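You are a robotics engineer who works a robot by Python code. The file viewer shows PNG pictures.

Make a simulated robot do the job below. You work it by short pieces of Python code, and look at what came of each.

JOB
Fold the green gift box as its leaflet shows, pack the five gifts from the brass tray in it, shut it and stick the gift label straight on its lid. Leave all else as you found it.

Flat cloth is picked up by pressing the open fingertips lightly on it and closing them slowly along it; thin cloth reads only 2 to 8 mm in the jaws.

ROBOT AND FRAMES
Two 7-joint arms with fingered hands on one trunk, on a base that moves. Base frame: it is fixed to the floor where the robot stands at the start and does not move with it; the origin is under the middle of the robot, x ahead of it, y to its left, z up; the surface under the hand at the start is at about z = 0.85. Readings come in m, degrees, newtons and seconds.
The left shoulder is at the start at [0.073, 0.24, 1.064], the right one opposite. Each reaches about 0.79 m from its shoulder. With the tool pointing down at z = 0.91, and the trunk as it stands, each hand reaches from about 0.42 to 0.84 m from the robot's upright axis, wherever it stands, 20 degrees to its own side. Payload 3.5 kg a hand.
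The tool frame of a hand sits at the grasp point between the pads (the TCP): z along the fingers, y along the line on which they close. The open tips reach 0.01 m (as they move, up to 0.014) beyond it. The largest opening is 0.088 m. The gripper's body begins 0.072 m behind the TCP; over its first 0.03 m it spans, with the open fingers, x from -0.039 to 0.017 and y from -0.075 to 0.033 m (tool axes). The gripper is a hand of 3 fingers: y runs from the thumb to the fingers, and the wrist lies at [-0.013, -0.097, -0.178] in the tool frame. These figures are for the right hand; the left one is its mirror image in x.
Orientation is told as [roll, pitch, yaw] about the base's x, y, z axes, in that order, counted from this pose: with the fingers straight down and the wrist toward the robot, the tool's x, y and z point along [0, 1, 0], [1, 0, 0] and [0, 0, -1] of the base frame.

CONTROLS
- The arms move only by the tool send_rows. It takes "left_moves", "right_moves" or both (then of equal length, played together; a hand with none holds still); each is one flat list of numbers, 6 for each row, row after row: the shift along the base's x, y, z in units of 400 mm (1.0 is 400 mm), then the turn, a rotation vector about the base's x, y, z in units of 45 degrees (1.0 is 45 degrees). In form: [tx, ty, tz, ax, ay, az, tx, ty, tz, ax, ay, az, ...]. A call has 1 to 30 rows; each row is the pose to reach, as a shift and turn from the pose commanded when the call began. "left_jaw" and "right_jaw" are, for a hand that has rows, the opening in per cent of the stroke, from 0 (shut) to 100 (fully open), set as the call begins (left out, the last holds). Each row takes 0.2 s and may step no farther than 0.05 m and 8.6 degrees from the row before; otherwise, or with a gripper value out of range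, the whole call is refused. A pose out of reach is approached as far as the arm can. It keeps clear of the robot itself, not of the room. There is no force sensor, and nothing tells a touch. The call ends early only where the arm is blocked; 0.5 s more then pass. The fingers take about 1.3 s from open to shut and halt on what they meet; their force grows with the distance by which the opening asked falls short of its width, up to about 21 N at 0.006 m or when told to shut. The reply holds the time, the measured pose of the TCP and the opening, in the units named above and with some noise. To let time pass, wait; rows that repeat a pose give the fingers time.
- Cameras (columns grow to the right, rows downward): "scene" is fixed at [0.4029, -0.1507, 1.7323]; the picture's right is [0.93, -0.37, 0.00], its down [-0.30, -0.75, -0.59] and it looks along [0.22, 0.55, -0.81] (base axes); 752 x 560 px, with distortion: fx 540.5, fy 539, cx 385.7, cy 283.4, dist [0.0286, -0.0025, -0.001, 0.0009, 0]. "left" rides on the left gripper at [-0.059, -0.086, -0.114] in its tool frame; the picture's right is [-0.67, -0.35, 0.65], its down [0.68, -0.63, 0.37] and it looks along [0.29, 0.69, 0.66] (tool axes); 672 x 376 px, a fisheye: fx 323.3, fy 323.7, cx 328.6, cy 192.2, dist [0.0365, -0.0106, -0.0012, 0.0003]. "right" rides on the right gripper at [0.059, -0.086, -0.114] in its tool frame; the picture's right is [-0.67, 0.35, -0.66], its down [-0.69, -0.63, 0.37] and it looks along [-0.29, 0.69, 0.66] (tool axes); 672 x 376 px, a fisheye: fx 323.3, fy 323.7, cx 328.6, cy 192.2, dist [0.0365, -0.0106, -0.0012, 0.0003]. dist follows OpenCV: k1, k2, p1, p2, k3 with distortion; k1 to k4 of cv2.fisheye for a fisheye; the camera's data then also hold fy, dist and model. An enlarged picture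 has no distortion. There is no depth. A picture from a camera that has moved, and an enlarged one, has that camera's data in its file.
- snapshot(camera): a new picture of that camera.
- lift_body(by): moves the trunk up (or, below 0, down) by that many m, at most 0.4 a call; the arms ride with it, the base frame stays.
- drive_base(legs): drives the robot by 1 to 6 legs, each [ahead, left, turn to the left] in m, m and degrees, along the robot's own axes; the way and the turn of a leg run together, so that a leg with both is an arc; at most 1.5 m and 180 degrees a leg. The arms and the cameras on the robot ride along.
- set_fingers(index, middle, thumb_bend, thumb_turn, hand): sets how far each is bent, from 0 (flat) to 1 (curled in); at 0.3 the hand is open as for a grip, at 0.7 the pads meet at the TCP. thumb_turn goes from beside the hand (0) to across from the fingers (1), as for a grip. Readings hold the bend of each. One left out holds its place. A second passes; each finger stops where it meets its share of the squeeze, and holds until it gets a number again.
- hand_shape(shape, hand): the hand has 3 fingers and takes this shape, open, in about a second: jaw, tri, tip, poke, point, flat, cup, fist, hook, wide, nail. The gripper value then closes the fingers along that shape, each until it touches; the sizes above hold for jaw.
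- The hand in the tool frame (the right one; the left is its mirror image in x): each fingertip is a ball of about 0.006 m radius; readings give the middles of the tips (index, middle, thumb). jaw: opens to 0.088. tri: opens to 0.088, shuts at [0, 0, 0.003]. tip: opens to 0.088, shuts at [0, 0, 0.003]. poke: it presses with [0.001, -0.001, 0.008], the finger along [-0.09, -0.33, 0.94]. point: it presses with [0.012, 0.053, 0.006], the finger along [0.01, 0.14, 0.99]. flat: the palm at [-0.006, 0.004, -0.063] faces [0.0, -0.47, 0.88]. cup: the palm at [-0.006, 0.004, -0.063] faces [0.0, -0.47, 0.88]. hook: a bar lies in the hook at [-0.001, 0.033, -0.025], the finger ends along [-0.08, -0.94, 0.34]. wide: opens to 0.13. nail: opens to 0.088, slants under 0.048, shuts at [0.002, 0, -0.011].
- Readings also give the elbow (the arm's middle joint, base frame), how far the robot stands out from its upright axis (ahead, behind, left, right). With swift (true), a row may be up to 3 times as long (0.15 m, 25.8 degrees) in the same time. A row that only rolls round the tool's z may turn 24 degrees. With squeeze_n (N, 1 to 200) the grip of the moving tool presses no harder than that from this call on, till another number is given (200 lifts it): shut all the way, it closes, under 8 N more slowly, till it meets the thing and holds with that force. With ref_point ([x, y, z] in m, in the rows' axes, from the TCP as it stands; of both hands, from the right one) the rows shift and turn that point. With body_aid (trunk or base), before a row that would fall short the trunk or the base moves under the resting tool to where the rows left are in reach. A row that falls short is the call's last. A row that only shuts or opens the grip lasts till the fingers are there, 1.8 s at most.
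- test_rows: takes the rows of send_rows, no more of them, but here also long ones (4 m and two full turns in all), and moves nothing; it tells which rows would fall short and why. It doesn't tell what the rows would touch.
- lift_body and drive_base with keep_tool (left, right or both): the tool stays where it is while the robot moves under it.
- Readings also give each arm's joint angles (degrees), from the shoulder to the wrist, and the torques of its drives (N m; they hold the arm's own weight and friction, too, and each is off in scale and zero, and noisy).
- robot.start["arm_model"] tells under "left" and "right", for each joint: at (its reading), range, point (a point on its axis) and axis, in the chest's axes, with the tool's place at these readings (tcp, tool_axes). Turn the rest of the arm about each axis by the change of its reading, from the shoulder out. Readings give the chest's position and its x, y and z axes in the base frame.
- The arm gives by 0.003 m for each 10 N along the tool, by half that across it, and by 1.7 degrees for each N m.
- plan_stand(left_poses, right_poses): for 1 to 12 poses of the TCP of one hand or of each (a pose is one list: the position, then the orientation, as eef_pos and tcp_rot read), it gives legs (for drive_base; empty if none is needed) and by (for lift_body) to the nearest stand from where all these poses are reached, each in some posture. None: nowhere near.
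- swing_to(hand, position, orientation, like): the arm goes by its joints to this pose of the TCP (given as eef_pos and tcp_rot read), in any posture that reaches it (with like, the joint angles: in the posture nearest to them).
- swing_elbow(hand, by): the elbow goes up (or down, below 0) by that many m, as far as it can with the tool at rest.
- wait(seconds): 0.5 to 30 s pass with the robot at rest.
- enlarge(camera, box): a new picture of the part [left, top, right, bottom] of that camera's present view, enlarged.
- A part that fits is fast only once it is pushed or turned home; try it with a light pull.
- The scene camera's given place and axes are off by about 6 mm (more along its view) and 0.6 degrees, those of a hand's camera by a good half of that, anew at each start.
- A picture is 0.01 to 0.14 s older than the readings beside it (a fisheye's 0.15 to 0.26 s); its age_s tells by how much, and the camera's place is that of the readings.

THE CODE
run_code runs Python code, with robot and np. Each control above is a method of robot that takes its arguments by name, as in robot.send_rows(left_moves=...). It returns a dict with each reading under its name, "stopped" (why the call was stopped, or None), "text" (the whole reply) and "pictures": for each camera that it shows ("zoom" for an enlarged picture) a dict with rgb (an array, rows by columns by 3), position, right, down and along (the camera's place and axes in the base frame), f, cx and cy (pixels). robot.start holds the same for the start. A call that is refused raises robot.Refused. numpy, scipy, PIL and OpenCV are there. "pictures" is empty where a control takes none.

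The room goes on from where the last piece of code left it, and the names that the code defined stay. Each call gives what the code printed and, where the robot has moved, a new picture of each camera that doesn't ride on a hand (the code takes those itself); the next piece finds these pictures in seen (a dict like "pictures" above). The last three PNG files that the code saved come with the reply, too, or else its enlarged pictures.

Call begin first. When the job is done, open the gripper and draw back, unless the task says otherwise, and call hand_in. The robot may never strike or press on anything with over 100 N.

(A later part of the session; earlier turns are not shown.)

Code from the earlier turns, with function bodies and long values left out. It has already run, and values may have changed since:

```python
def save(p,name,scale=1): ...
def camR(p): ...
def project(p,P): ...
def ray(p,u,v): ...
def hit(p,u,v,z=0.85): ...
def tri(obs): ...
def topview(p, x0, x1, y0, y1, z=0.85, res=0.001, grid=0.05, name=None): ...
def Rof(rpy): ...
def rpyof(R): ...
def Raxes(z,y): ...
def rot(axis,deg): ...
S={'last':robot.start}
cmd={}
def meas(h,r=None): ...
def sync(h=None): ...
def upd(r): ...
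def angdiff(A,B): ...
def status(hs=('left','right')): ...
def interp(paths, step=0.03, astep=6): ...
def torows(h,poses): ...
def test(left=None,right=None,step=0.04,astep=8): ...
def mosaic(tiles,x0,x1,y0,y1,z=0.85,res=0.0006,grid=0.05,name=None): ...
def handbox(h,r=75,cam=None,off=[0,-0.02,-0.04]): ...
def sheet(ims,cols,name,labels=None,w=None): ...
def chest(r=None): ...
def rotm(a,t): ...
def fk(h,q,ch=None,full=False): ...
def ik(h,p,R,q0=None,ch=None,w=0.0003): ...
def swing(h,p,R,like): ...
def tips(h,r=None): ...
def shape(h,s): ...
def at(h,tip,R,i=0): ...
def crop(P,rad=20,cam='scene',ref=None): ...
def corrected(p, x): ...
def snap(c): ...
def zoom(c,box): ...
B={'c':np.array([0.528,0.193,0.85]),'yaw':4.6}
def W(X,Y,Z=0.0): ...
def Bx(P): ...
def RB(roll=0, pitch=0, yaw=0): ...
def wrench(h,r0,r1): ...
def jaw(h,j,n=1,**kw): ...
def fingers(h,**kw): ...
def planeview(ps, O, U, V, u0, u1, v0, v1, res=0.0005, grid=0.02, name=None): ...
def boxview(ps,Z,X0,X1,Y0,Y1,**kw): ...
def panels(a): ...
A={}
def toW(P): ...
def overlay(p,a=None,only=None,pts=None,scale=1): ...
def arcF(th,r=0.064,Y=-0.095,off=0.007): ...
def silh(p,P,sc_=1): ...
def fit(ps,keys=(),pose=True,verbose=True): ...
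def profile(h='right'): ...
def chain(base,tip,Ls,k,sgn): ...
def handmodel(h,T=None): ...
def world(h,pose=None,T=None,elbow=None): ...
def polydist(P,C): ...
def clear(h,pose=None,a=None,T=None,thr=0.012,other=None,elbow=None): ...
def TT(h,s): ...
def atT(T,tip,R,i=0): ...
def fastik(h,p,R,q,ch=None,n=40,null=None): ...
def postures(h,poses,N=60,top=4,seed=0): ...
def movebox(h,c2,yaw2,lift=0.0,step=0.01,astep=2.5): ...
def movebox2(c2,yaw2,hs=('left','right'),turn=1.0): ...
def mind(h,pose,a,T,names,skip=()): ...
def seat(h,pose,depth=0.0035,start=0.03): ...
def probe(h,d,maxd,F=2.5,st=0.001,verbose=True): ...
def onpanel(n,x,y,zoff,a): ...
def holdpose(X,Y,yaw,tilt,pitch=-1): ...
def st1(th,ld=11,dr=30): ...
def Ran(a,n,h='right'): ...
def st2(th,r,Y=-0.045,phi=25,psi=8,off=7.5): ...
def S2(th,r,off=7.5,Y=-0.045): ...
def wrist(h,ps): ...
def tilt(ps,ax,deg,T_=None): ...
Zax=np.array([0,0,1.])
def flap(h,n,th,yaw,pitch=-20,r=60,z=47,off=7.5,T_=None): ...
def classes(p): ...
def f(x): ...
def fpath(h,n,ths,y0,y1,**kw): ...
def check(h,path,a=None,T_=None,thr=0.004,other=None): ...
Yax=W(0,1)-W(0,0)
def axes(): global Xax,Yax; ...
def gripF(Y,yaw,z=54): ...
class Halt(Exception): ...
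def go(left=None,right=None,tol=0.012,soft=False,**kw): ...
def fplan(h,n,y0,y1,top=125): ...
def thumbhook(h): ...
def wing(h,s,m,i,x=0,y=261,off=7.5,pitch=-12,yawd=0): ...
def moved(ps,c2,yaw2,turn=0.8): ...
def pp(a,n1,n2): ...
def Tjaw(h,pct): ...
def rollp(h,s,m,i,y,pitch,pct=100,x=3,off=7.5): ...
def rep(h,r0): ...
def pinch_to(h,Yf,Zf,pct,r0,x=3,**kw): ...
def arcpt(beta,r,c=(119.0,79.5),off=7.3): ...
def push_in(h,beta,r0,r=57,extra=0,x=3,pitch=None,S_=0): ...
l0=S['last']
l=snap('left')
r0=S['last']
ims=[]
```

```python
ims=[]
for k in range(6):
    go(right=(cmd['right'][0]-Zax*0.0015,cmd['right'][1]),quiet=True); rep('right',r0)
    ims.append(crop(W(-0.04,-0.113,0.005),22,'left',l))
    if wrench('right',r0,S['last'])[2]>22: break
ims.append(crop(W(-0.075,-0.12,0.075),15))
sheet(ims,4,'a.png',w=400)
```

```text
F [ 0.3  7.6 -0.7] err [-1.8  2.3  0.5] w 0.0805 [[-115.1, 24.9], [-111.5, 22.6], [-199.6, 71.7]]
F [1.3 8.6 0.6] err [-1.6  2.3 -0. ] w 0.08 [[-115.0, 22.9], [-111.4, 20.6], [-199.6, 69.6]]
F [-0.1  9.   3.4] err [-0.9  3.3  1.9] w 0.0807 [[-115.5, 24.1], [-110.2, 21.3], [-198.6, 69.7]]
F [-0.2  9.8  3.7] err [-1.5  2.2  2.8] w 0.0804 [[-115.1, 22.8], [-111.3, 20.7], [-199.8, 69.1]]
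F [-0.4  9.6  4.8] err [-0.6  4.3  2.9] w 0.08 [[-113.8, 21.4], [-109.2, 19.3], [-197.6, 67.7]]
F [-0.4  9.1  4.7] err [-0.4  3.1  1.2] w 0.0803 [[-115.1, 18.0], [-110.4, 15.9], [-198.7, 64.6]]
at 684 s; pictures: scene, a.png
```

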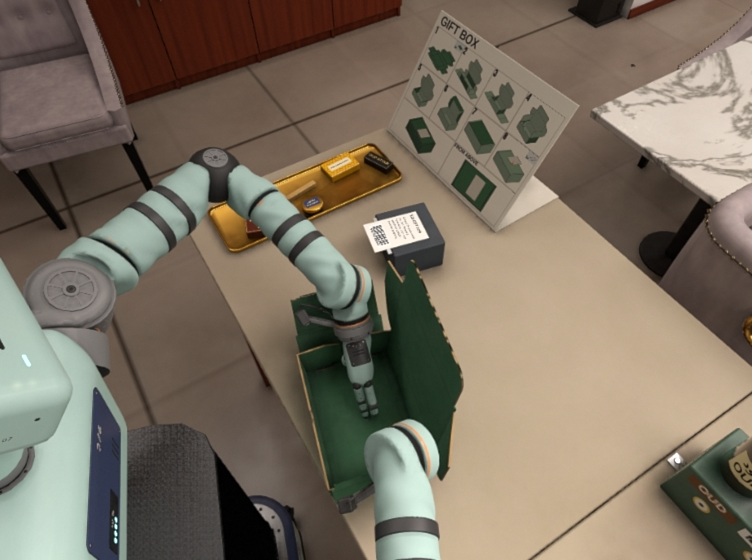

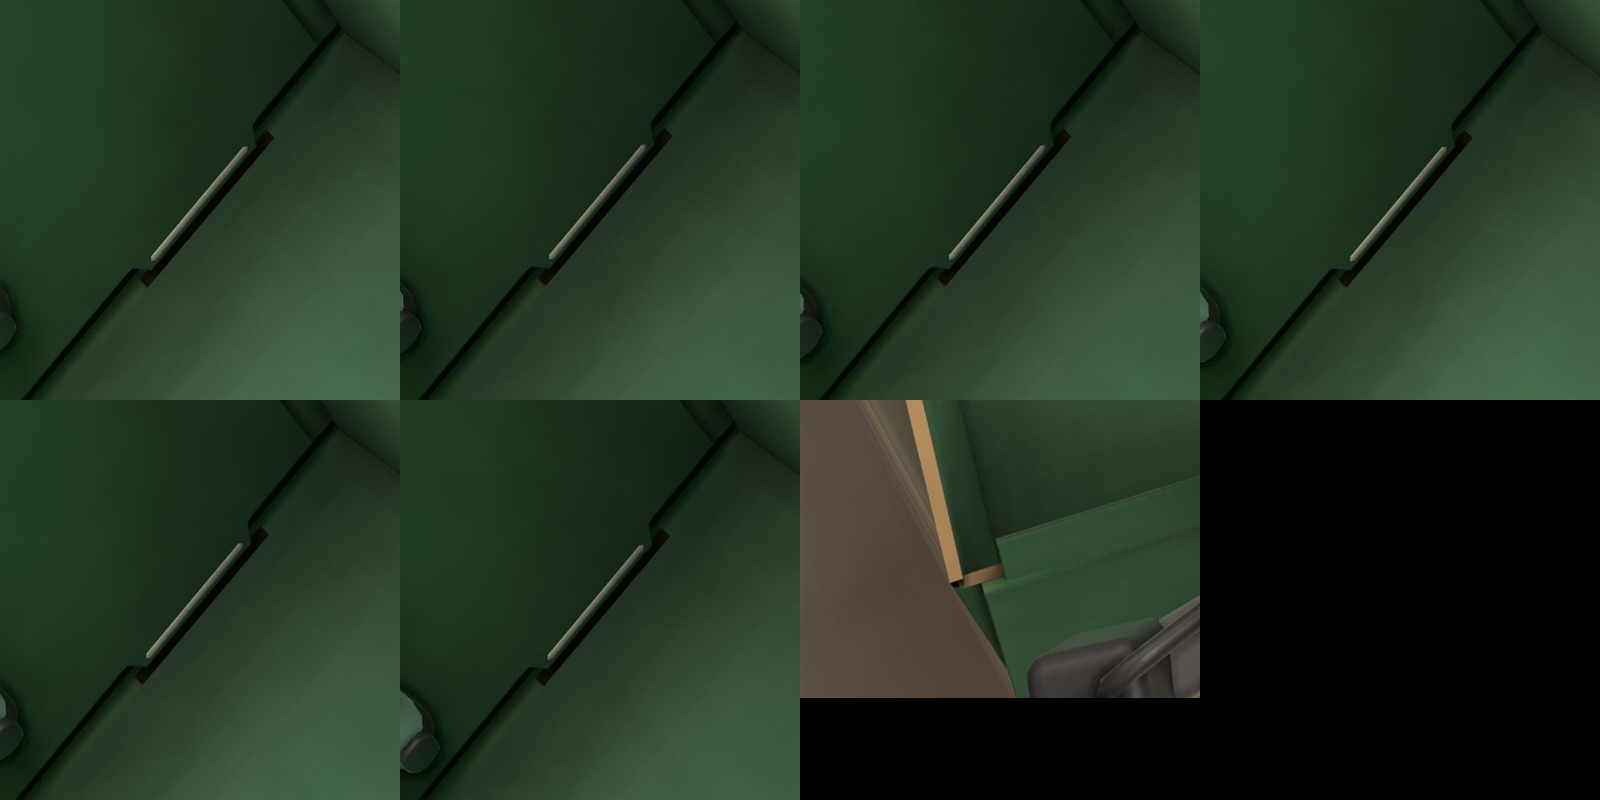

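```python
for b in (80,65,50,35): push_in('right',b,r0,r=50,pitch=np.interp(b,[45,85],[10,28]))
go(right=[(W(0.003,-0.115,0.125),RB(0,0,90)),(W(0.003,-0.14,0.14),RB(0,0,90))])
shape('right','fist'); upd(robot.wait(seconds=1.5)); print(S['last']['right_fingertips'])
l=snap('left'); r_=snap('right')
pl,pr,psn=crop(W(0.0,-0.09,0.07),95,'left',l),crop(W(-0.06,-0.10,0.06),50,'right',r_),crop(W(-0.06,-0.10,0.06),28)
sheet([pl,pr,psn],3,'a.png',w=600)
```

```text
80 F [ 0.3  1.3 -0.8] err [-1.3 -0.1 -0.3] w 0.0804 [[-112.4, 33.3], [-99.2, 29.6], [-188.7, 75.9]]
65 F [ 0.   0.1 -0.2] err [-0.4  0.1 -0.8] w 0.0802 [[-97.1, 38.0], [-88.9, 35.7], [-183.2, 71.4]]
50 F [ 0.3 -0.5  0.2] err [-0.9  0.1 -1. ] w 0.0809 [[-84.3, 46.1], [-80.5, 45.1], [-178.4, 69.4]]
35 F [ 0.2 -1.2  0.2] err [-1.8  1.3 -1.1] w 0.0809 [[-72.9, 57.3], [-72.0, 55.8], [-170.7, 76.4]]
right pos [0.4863 0.0481 0.9882] rpy [-0.1 -0.1 84.1] err mm [-2.3 -1.3 -1.8] deg 0.2 w 0.0809 q [ 80  56 -57 110 124 -75  -1] el [ 0.34 -0.29  1.13]
[[0.003, -0.0038, -0.0478], [-0.0071, -0.0051, -0.0477], [0.0162, 0.0146, -0.0158]]
at 697 s; pictures: scene, a.png
```

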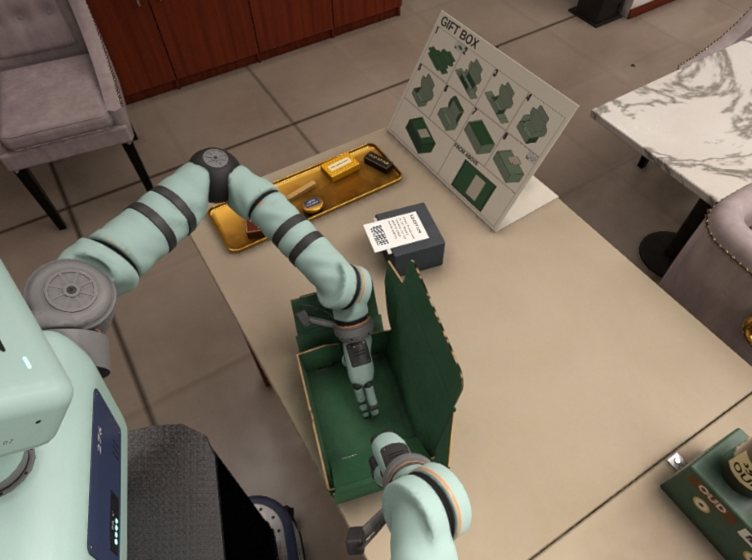

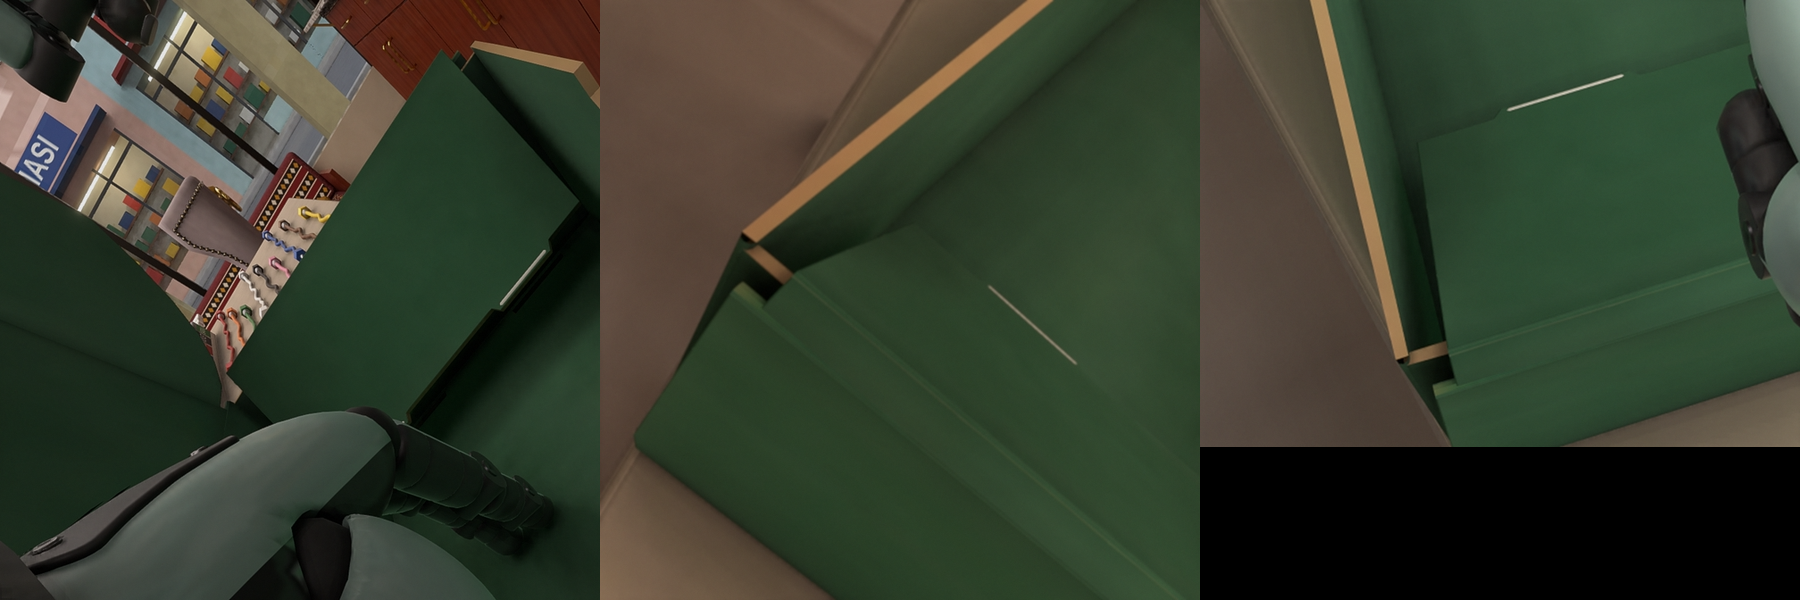

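```python
fingers('right',thumb_bend=0.3,thumb_turn=0.0); r=upd(robot.wait(seconds=2)); print(r['right_bend'],r['right_fingertips'])
A.update({'SR':88,'MR':42,'IR':92,'B':88,'Lid':-6}); z=zoom('scene',[260,200,640,560]); fit([z,snap('left'),snap('right')],['Lid','B','SL']); axes()
l=snap('left'); FP=np.array([0,0.009,-0.019])
def fistp(h,X,Y,Z,pitch=0): 
    Rr=RB(0,pitch,90 if h=='right' else -90); return (W(X,Y,Z)-Rr@FP,Rr)
go(right=fistp('right',0.0,-0.119,0.098))
l=snap('left')
sheet([overlay(z),overlay(l,scale=1.12),crop(W(0.0,-0.11,0.09),50,'left',l),crop(W(0.0,-0.11,0.09),70,'right')],2,'a.png',w=600)
```

```text
[1.0, 1.0, 0.34, 0.03] [[0.003, -0.0038, -0.0478], [-0.0071, -0.0051, -0.0477], [0.0908, -0.0263, -0.0646]]
box [0.4962 0.184  0.85  ] yaw -4.5 {'F': 85.5, 'B': 88.0, 'Lid': -5.5, 'DR': 22.0, 'BR': 89.0, 'FR': 88.0, 'BL': 85.0, 'FL': 85.0, 'SL': 63.0, 'ML': 1.0, 'IL': 3.0, 'SR': 88.0, 'MR': 42.0, 'IR': 92.0}
right pos [0.4827 0.0565 0.9279] rpy [ 0.1  0.2 85.4] err mm [-3.6  0.1 -1.1] deg 0.3 w 0.0761 q [ 74  52 -60 109 116 -71  -5] el [ 0.34 -0.28  1.09]
at 706 s; pictures: scene, a.png
```

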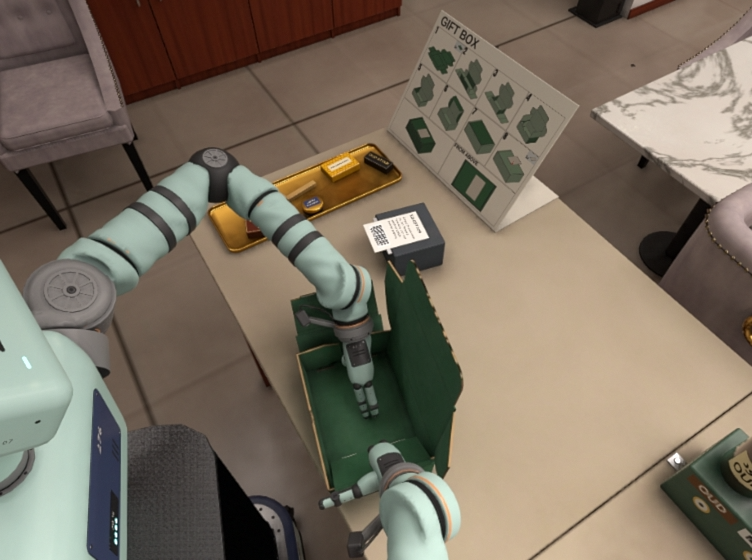

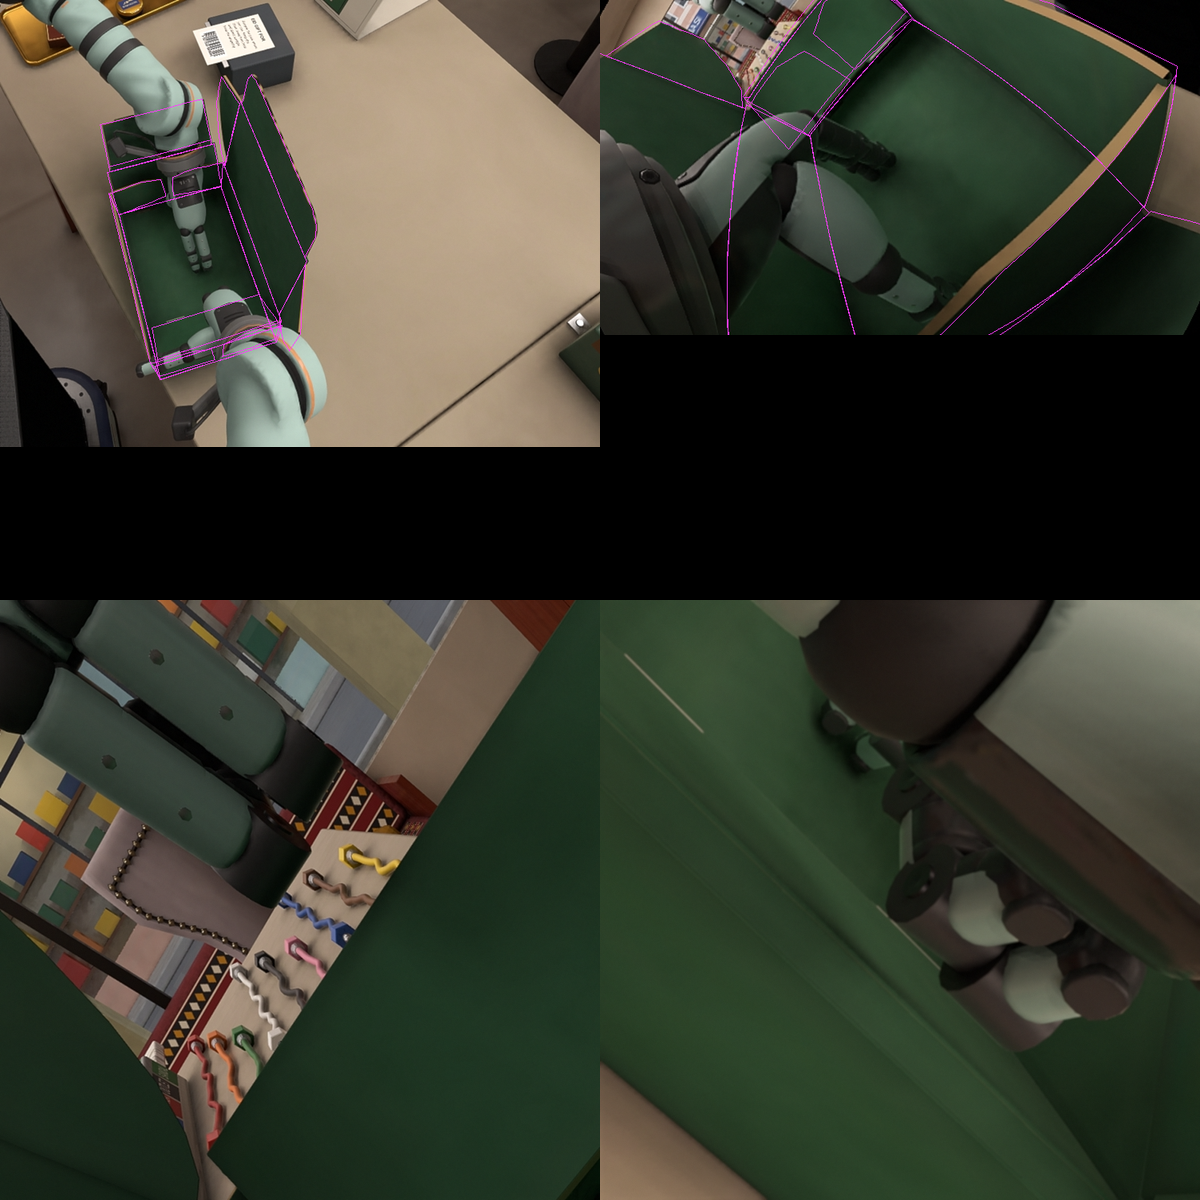

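```python
FP=np.array([0,0.013,-0.021])
go(right=fistp('right',0.003,-0.120,0.096,-24)); go(right=fistp('right',0.003,-0.120,0.090,-24),quiet=True); r0=S['last']
def rep2(h,r0):
    r=S['last']; p,Rr=meas(h); print('F',np.round((wrench(h,r0,r)@rot([0,0,1],B['yaw'])),1),'err',np.round((p-cmd[h][0])*1000,1),'face',np.round(Bx(p+Rr@FP)*1000,1))
    return wrench(h,r0,r)[2]
ims=[]
for k in range(12):
    go(right=(cmd['right'][0]-Zax*0.0015+Yax*0.0004*(k>3),cmd['right'][1]),quiet=True); f=rep2('right',r0)
    if k>=3: ims.append(crop(W(-0.04,-0.10,0.035),55,'left',l))
    if f>24: break
sheet(ims[-8:],4,'a.png',w=400)
```

```text
right pos [0.486  0.0603 0.9202] rpy [  0.  -23.7  85.6] err mm [-3.7 -0.5 -1.3] deg 0.3 w 0.0761 q [ 54  52 -46 107 124 -58 -32] el [ 0.28 -0.3   1.01]
F [ 0.2  0.  -0.1] err [-2.2  0.6 -1.4] face [   0.8 -119.5   87.1]
F [ 0.4  0.  -0. ] err [-1.7  2.  -2.5] face [   1.2 -118.    84.5]
F [ 0.6  0.4 -0.1] err [-1.1  1.3 -1.5] face [   1.8 -118.7   84. ]
F [ 0.2 -0.5  0.3] err [-1.4  0.1 -0.9] face [   1.6 -119.9   83.1]
F [ 0.6 -0.5  3.4] err [-1.4  0.6  0.3] face [   1.5 -119.    82.8]
F [-0.8 -0.6  6.7] err [-1.2  0.6  1.6] face [   1.7 -118.6   82.6]
F [-1.3 -0.4  8.4] err [-1.7  1.4  2.8] face [   1.1 -117.6   82.3]
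F [-0.2  0.8 10.2] err [-1.7  1.1  4.2] face [   1.1 -117.5   82.2]
F [-0.1  1.4 12.1] err [-1.7  1.   5.4] face [   1.1 -117.2   81.9]
F [ 1.6  0.1 15.3] err [-1.9  0.5  6.8] face [   0.9 -117.4   81.8]
F [ 1.9  0.5 16.9] err [-2.5  0.6  8.3] face [   0.3 -116.9   81.8]
F [ 1.4  0.6 20.8] err [-1.3  1.9  9.7] face [   1.3 -115.1   81.7]
at 721 s; pictures: scene, a.png
```

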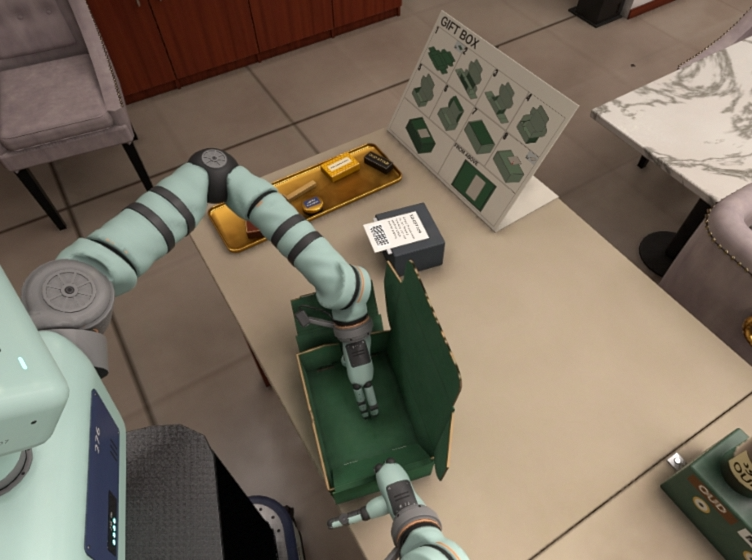

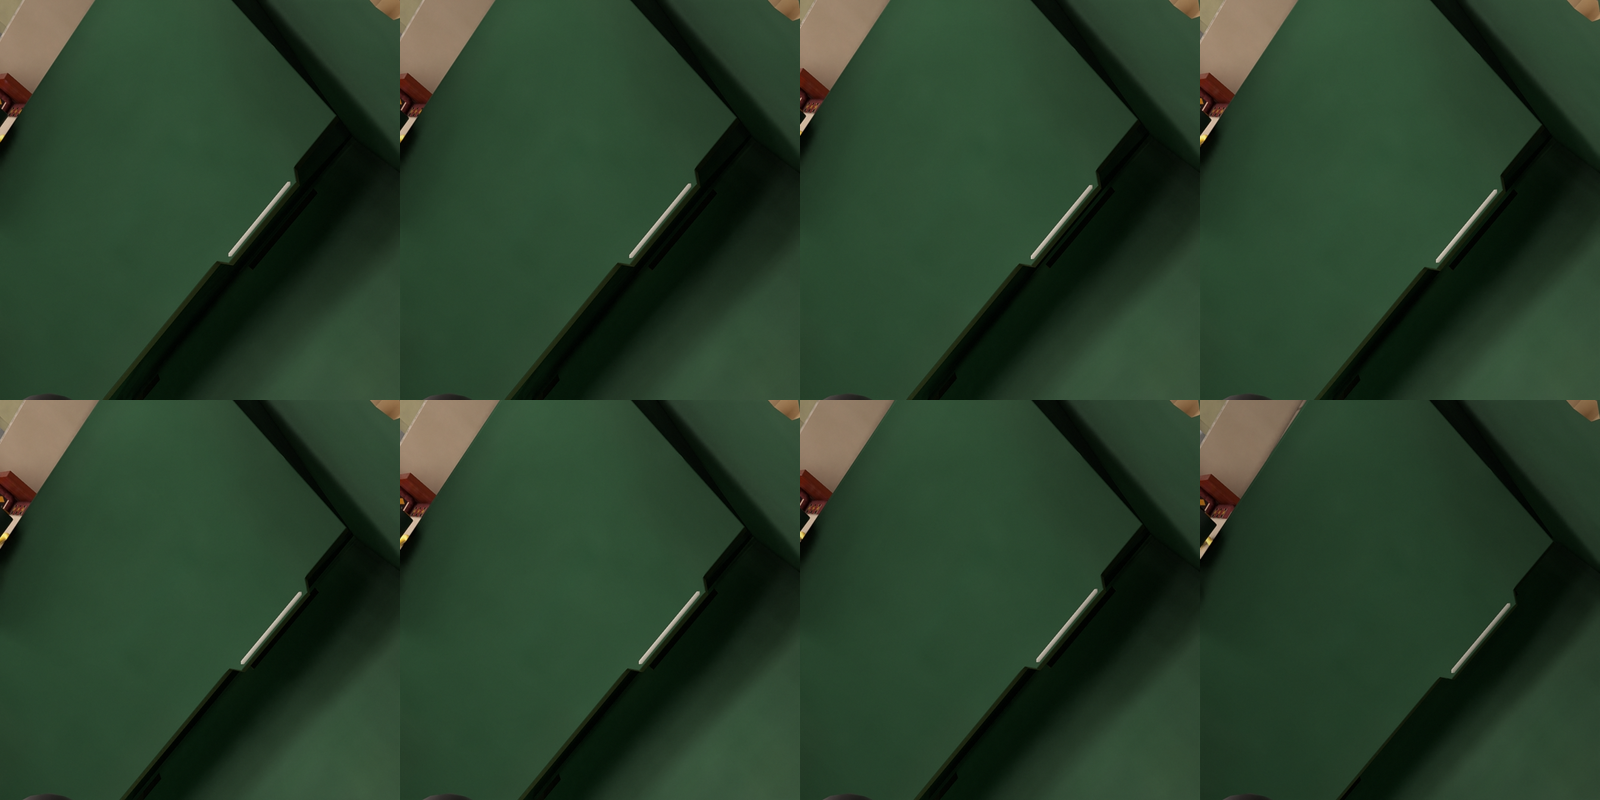

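```python
ims=[]
for k in range(8):
    f=wrench('right',r0,S['last'])[2]
    go(right=(cmd['right'][0]-Zax*(0.0012 if f<28 else 0)+Yax*0.0009,cmd['right'][1]),quiet=True,tol=0.02); f=rep2('right',r0)
    ims.append(crop(W(-0.04,-0.10,0.035),55,'left',l))
    if f>36: break
sheet(ims[-8:],4,'a.png',w=400)
```

```text
F [-1.2  2.3 18.7] err [-1.3  3.7  8.2] face [   1.2 -112.4   79. ]
F [ 0.2  1.9 19.7] err [-1.5  3.1  9.2] face [   1.1 -112.1   78.8]
F [ 0.1  1.7 22.4] err [-1.5  2.2 10.3] face [   1.1 -112.2   78.7]
F [-1.   0.2 24.7] err [-1.8  1.1  9.6] face [   0.9 -112.4   76.8]
F [-0.1  0.6 27.7] err [-2.3  0.3 12.4] face [   0.3 -112.4   78.4]
F [-1.8 -1.4 28.4] err [-2.2 -0.3 13.6] face [   0.4 -112.1   78.4]
F [ 1.4 -1.8 28.4] err [-1.3 -0.3 13. ] face [   1.3 -111.1   77.8]
F [ 0.3 -3.4 30.7] err [-1.   0.6 13.3] face [   1.6 -109.3   78.1]
at 729 s; pictures: scene, a.png
```

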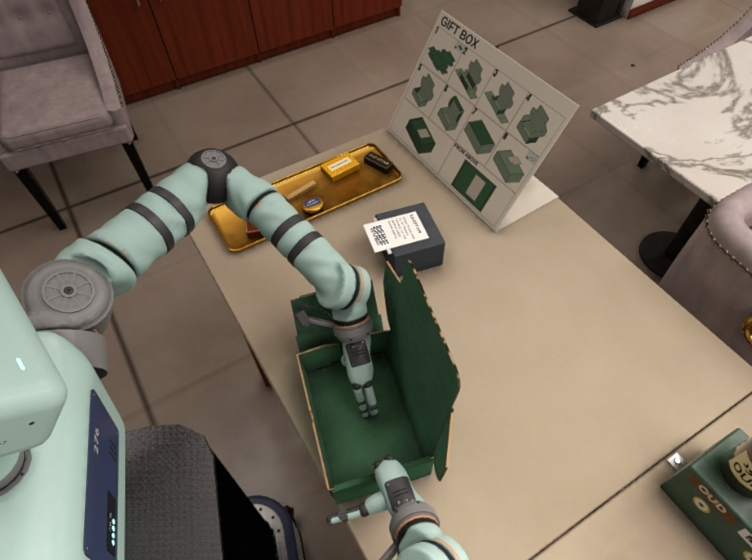

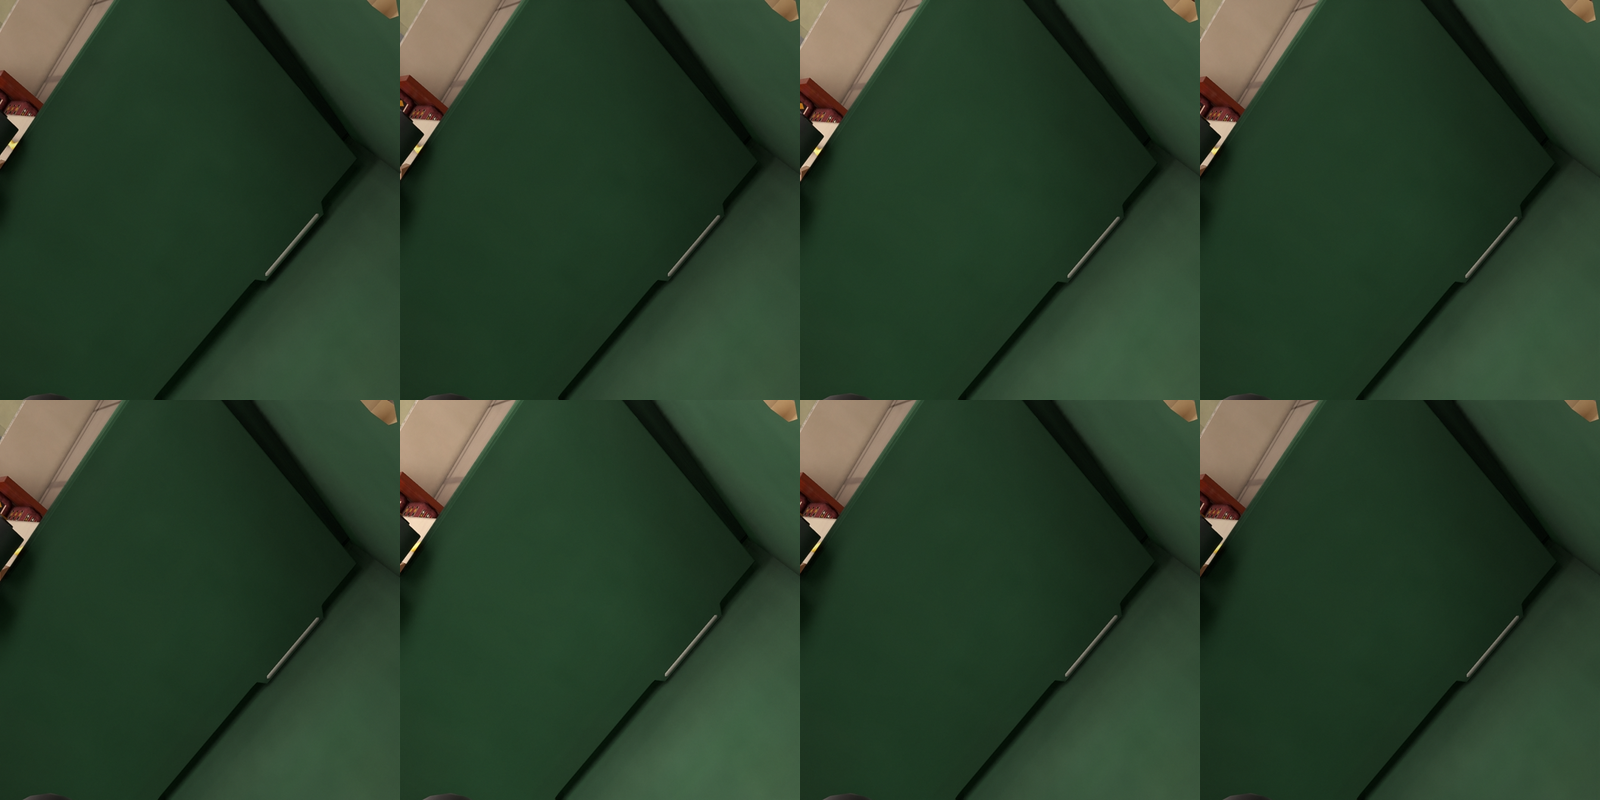

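```python
go(right=(cmd['right'][0]+Zax*0.005-Yax*0.002,cmd['right'][1]),quiet=True,tol=0.02); rep2('right',r0)
TL=TT('left','jaw'); Rl=RB(0,-8,-90)
def lp(Y,Z=0.029,X=0.028): return (W(X,Y,Z)-Rl@((TL[0]+TL[1])/2),Rl)
print(clear('left',lp(-0.107),dict(A,MR=90,IR=90,SR=90),thr=0.008,other=world('right',meas('right'))))
go(left=[(cmd['left'][0]+Zax*0.02,cmd['left'][1]),lp(-0.03),lp(-0.085)],step=0.015); l0=S['last']
ims=[]
for Y in np.arange(-0.092,-0.1125,-0.003):
    go(left=lp(Y),step=0.003,quiet=True); rep('left',l0); print('   right',end=' '); rep2('right',r0)
    ims.append(crop(W(-0.04,-0.113,0.01),40,'left'))
    if wrench('left',l0,S['last'])@Yax>12: break
sheet(ims[-8:],4,'a.png',w=400)
```

```text
F [ 0.4 -0.2 19.3] err [-1.4  1.   8.5] face [   1.3 -110.9   78.3]
IR/mid2:-2 IR/mid3:-2 IR/idx2:-1 IR/idx3:-1 IR/mid1:4 BR/mid2:4 BR/mid3:4 IR/idx1:5 BR/idx2:5 BR/idx3:5 SR/mid2:6 SR/mid3:6 SR/idx2:7 SR/idx3:7 other mid1/idx1:10
left pos [0.5182 0.1468 0.8735] rpy [ -0.1  -8.2 -94.5] err mm [-1.1  0.5 -1.1] deg 0.2 w 0.0811 q [ 78  56 -78 103 121 -44 -28] el [0.42 0.52 1.1 ]
F [-0.5  0.1 -0.1] err [-0.7 -0.4  1.3] w 0.0811 [[-91.8, 29.9], [-93.0, 30.0], [5.9, 18.2]]
   right F [-0.7 -0.1 20.3] err [-1.3  1.   8.6] face [   1.4 -110.9   78.4]
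F [-0.2 -0.1 -1. ] err [-0.5  2.  -1.7] w 0.081 [[-92.3, 26.9], [-93.5, 27.0], [5.4, 15.2]]
   right F [-1.  -1.  20.8] err [-1.3  1.   8.5] face [   1.4 -110.9   78.3]
F [0.  2.2 1. ] err [-1.2  1.4  0.8] w 0.0803 [[-96.0, 29.4], [-95.1, 29.9], [1.7, 17.6]]
   right F [-0.9 -1.  20.5] err [-1.3  1.3  8.5] face [   1.4 -110.6   78.3]
F [-0.7  6.5  0.6] err [-0.8  2.9 -0.2] w 0.0808 [[-96.3, 28.2], [-97.3, 27.7], [0.3, 16.5]]
   right F [-0.7 -2.3 20.1] err [-0.   1.4  8.6] face [   2.6 -110.3   78.4]
F [-1.7 12.1  0.9] err [-0.1  3.1  0.1] w 0.0801 [[-99.5, 28.4], [-99.4, 28.6], [-2.5, 16.7]]
   right F [-0.2 -4.7 19.5] err [0.2 1.  8.6] face [   2.9 -110.7   78.4]
at 740 s; pictures: scene, a.png
```

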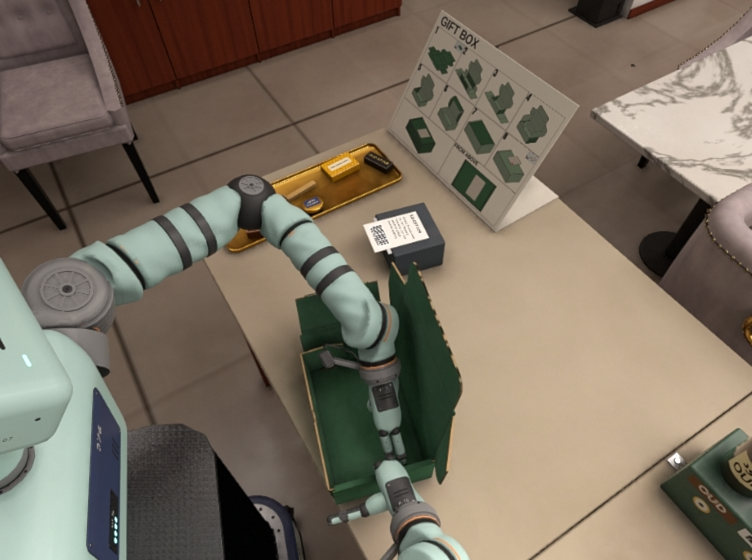

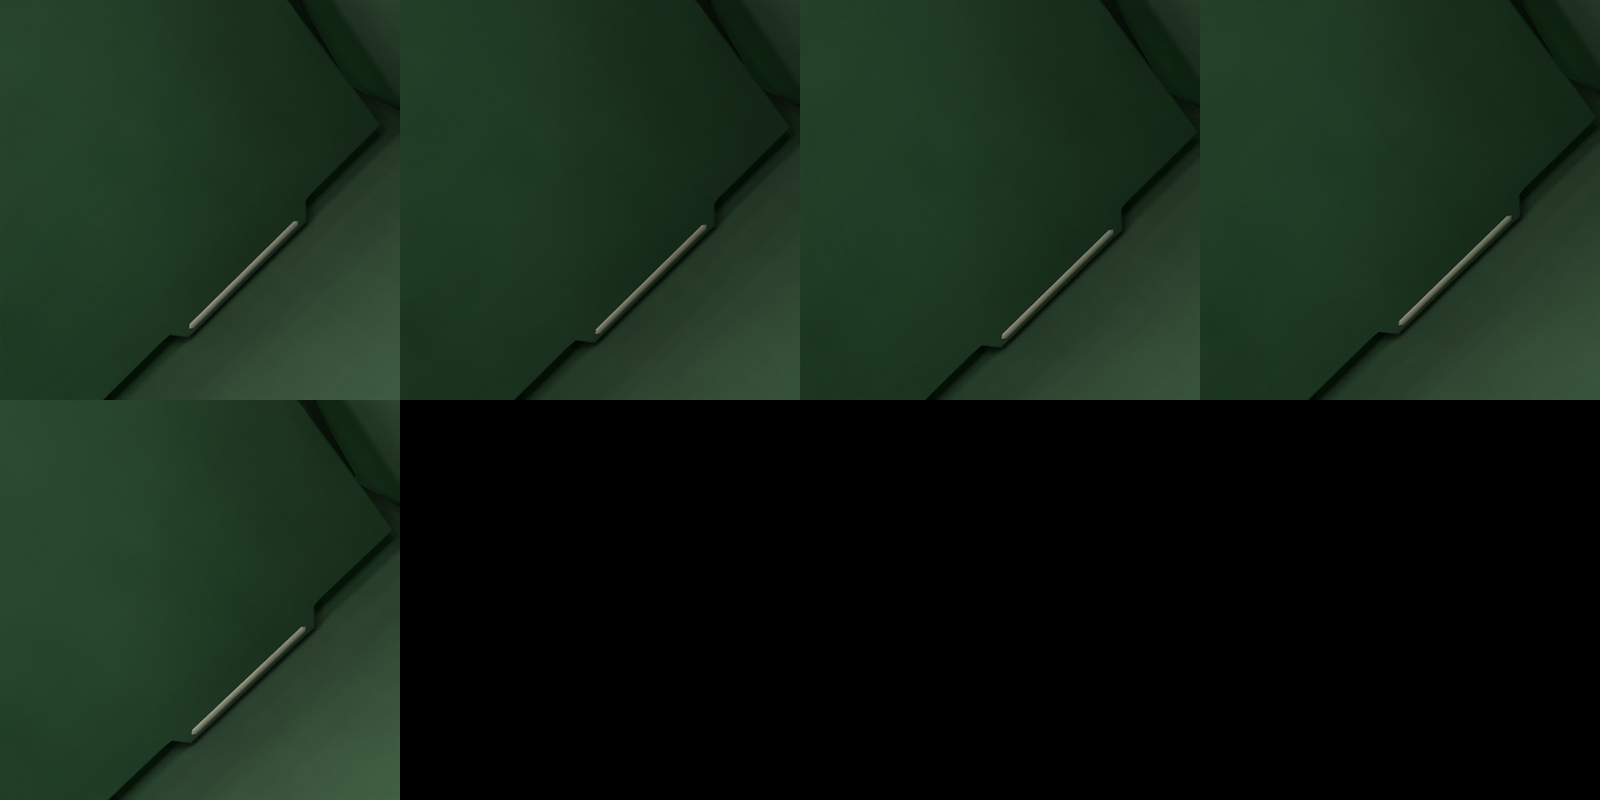

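```python
ims=[]; Y=-0.104
for k in range(8):
    fl_=wrench('left',l0,S['last'])@Yax; fr_=wrench('right',r0,S['last'])[2]
    if fl_>7 and fr_>10: go(right=(cmd['right'][0]+Zax*0.0012,cmd['right'][1]),quiet=True,tol=0.02)
    elif fl_<=9: Y-=0.0025; go(left=lp(Y),step=0.003,quiet=True)
    else: break
    rep('left',l0); print('   right',end=' '); rep2('right',r0)
    ims.append(crop(W(-0.04,-0.113,0.01),40,'left'))
sheet(ims[-8:],4,'a.png',w=400)
```

```text
F [-1.2 11.6 -0. ] err [ 0.3  2.9 -0.3] w 0.0813 [[-99.7, 27.8], [-100.8, 27.1], [-2.7, 16.5]]
   right F [ 0.3 -5.2 17.4] err [-0.9  0.6  8.7] face [   1.8 -111.1   79.7]
F [-0.3  5.4 -0.4] err [-0.   0.3  0.7] w 0.0811 [[-103.8, 29.4], [-111.7, 32.7], [-5.3, 17.6]]
   right F [ 0.5 -3.  14. ] err [-2.1  0.6  5.5] face [   0.7 -111.2   77.7]
F [0.4 0.4 0.6] err [-0.8  1.1  0.8] w 0.081 [[-104.3, 28.9], [-107.3, 29.7], [-7.0, 17.7]]
   right F [-0.  -2.7 15.4] err [-2.   0.5  5.5] face [   0.8 -111.3   77.7]
F [-0.6  2.  -0. ] err [-1.  -0.1 -0.6] w 0.0807 [[-105.5, 27.2], [-109.2, 27.7], [-10.8, 16.3]]
   right F [ 0.2 -2.9 15. ] err [-2.   0.6  5.5] face [   0.8 -111.2   77.7]
F [-0.6  7.9  0.4] err [-1.   2.3 -0.5] w 0.0812 [[-106.4, 26.7], [-109.1, 27.3], [-10.9, 16.4]]
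   right F [-0.4 -4.5 14.8] err [-1.9  1.   5.5] face [   0.8 -110.8   77.7]
F [-0.7  9.3  0.1] err [-0.3  2.7 -0.7] w 0.0796 [[-109.6, 29.8], [-109.5, 27.4], [-10.4, 16.1]]
   right F [ 1.6 -3.6 11.5] err [-1.7  0.5  4.3] face [   1.1 -111.3   77.7]
F [-0.3  6.2  0.8] err [-0.5  1.9 -0.6] w 0.0785 [[-110.2, 29.8], [-110.3, 27.5], [-11.2, 16.2]]
   right F [-0.2 -3.4  9.7] err [-1.7  0.3  3.3] face [   1.2 -111.5   77.9]
F [-0.3  4.1  1. ] err [-1.7 -0.4  0.8] w 0.0787 [[-110.6, 28.3], [-112.4, 29.7], [-16.2, 17.5]]
   right F [ 0.2 -3.7  9.7] err [-1.7  1.5  4.2] face [   1.1 -110.3   78.8]
at 751 s; pictures: scene, a.png
```

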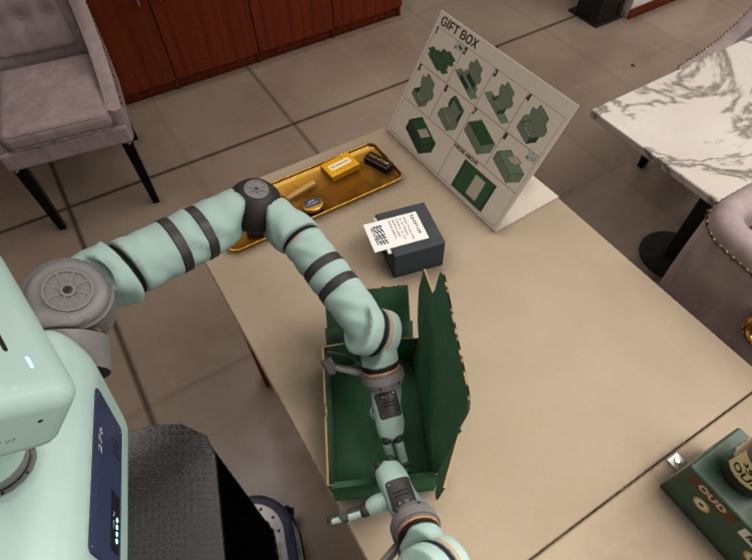

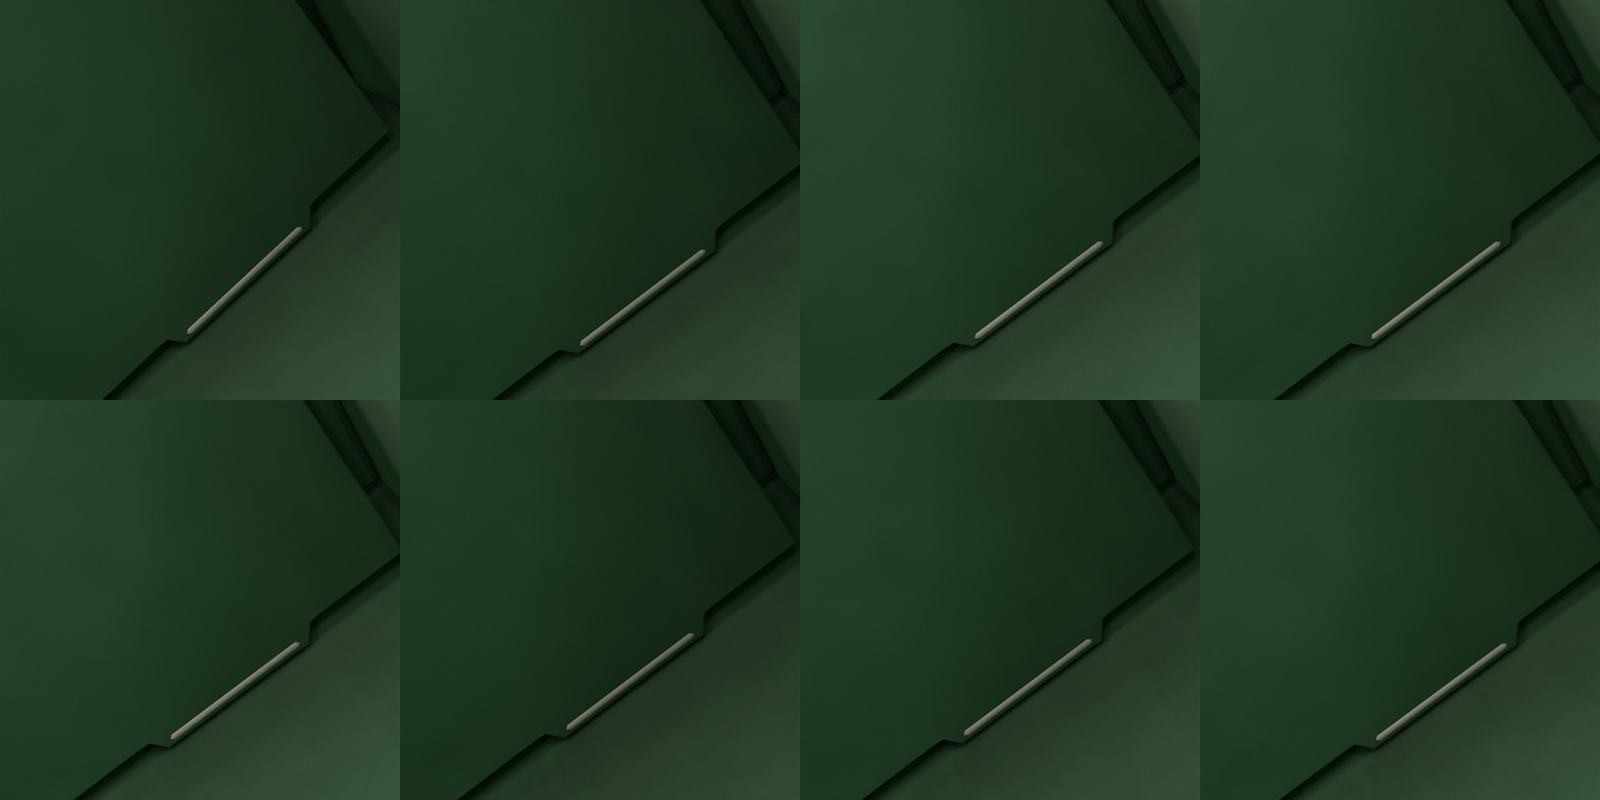

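```python
go(left=lp(-0.07),step=0.01,quiet=True)
Pf=meas('right')[0]+meas('right')[1]@FP
B['yaw']=-14; B['c']=np.r_[(Pf-rot([0,0,1],-14)@np.array([0.001,-0.113,0]))[:2],0.85]
A.update({'SR':90,'MR':88,'IR':86}); z=zoom('scene',[260,200,640,560]); l=snap('left'); fit([z],['Lid','B','SL']); axes()
print(Bx(Pf)); sheet([overlay(z),overlay(l,scale=1.12),overlay(snap('right'),scale=1.12),overlay(crop(W(-0.04,-0.113,0.01),40,'left'))],2,'a.png',w=650)
```

```text
box [0.5172 0.1715 0.85  ] yaw -16.6 {'F': 85.5, 'B': 88.0, 'Lid': -4.0, 'DR': 22.0, 'BR': 89.0, 'FR': 88.0, 'BL': 85.0, 'FL': 85.0, 'SL': 64.0, 'ML': 1.0, 'IL': 3.0, 'SR': 90.0, 'MR': 88.0, 'IR': 86.0}
[ 0.0005 -0.1014  0.079 ]
at 756 s; pictures: scene, a.png
```

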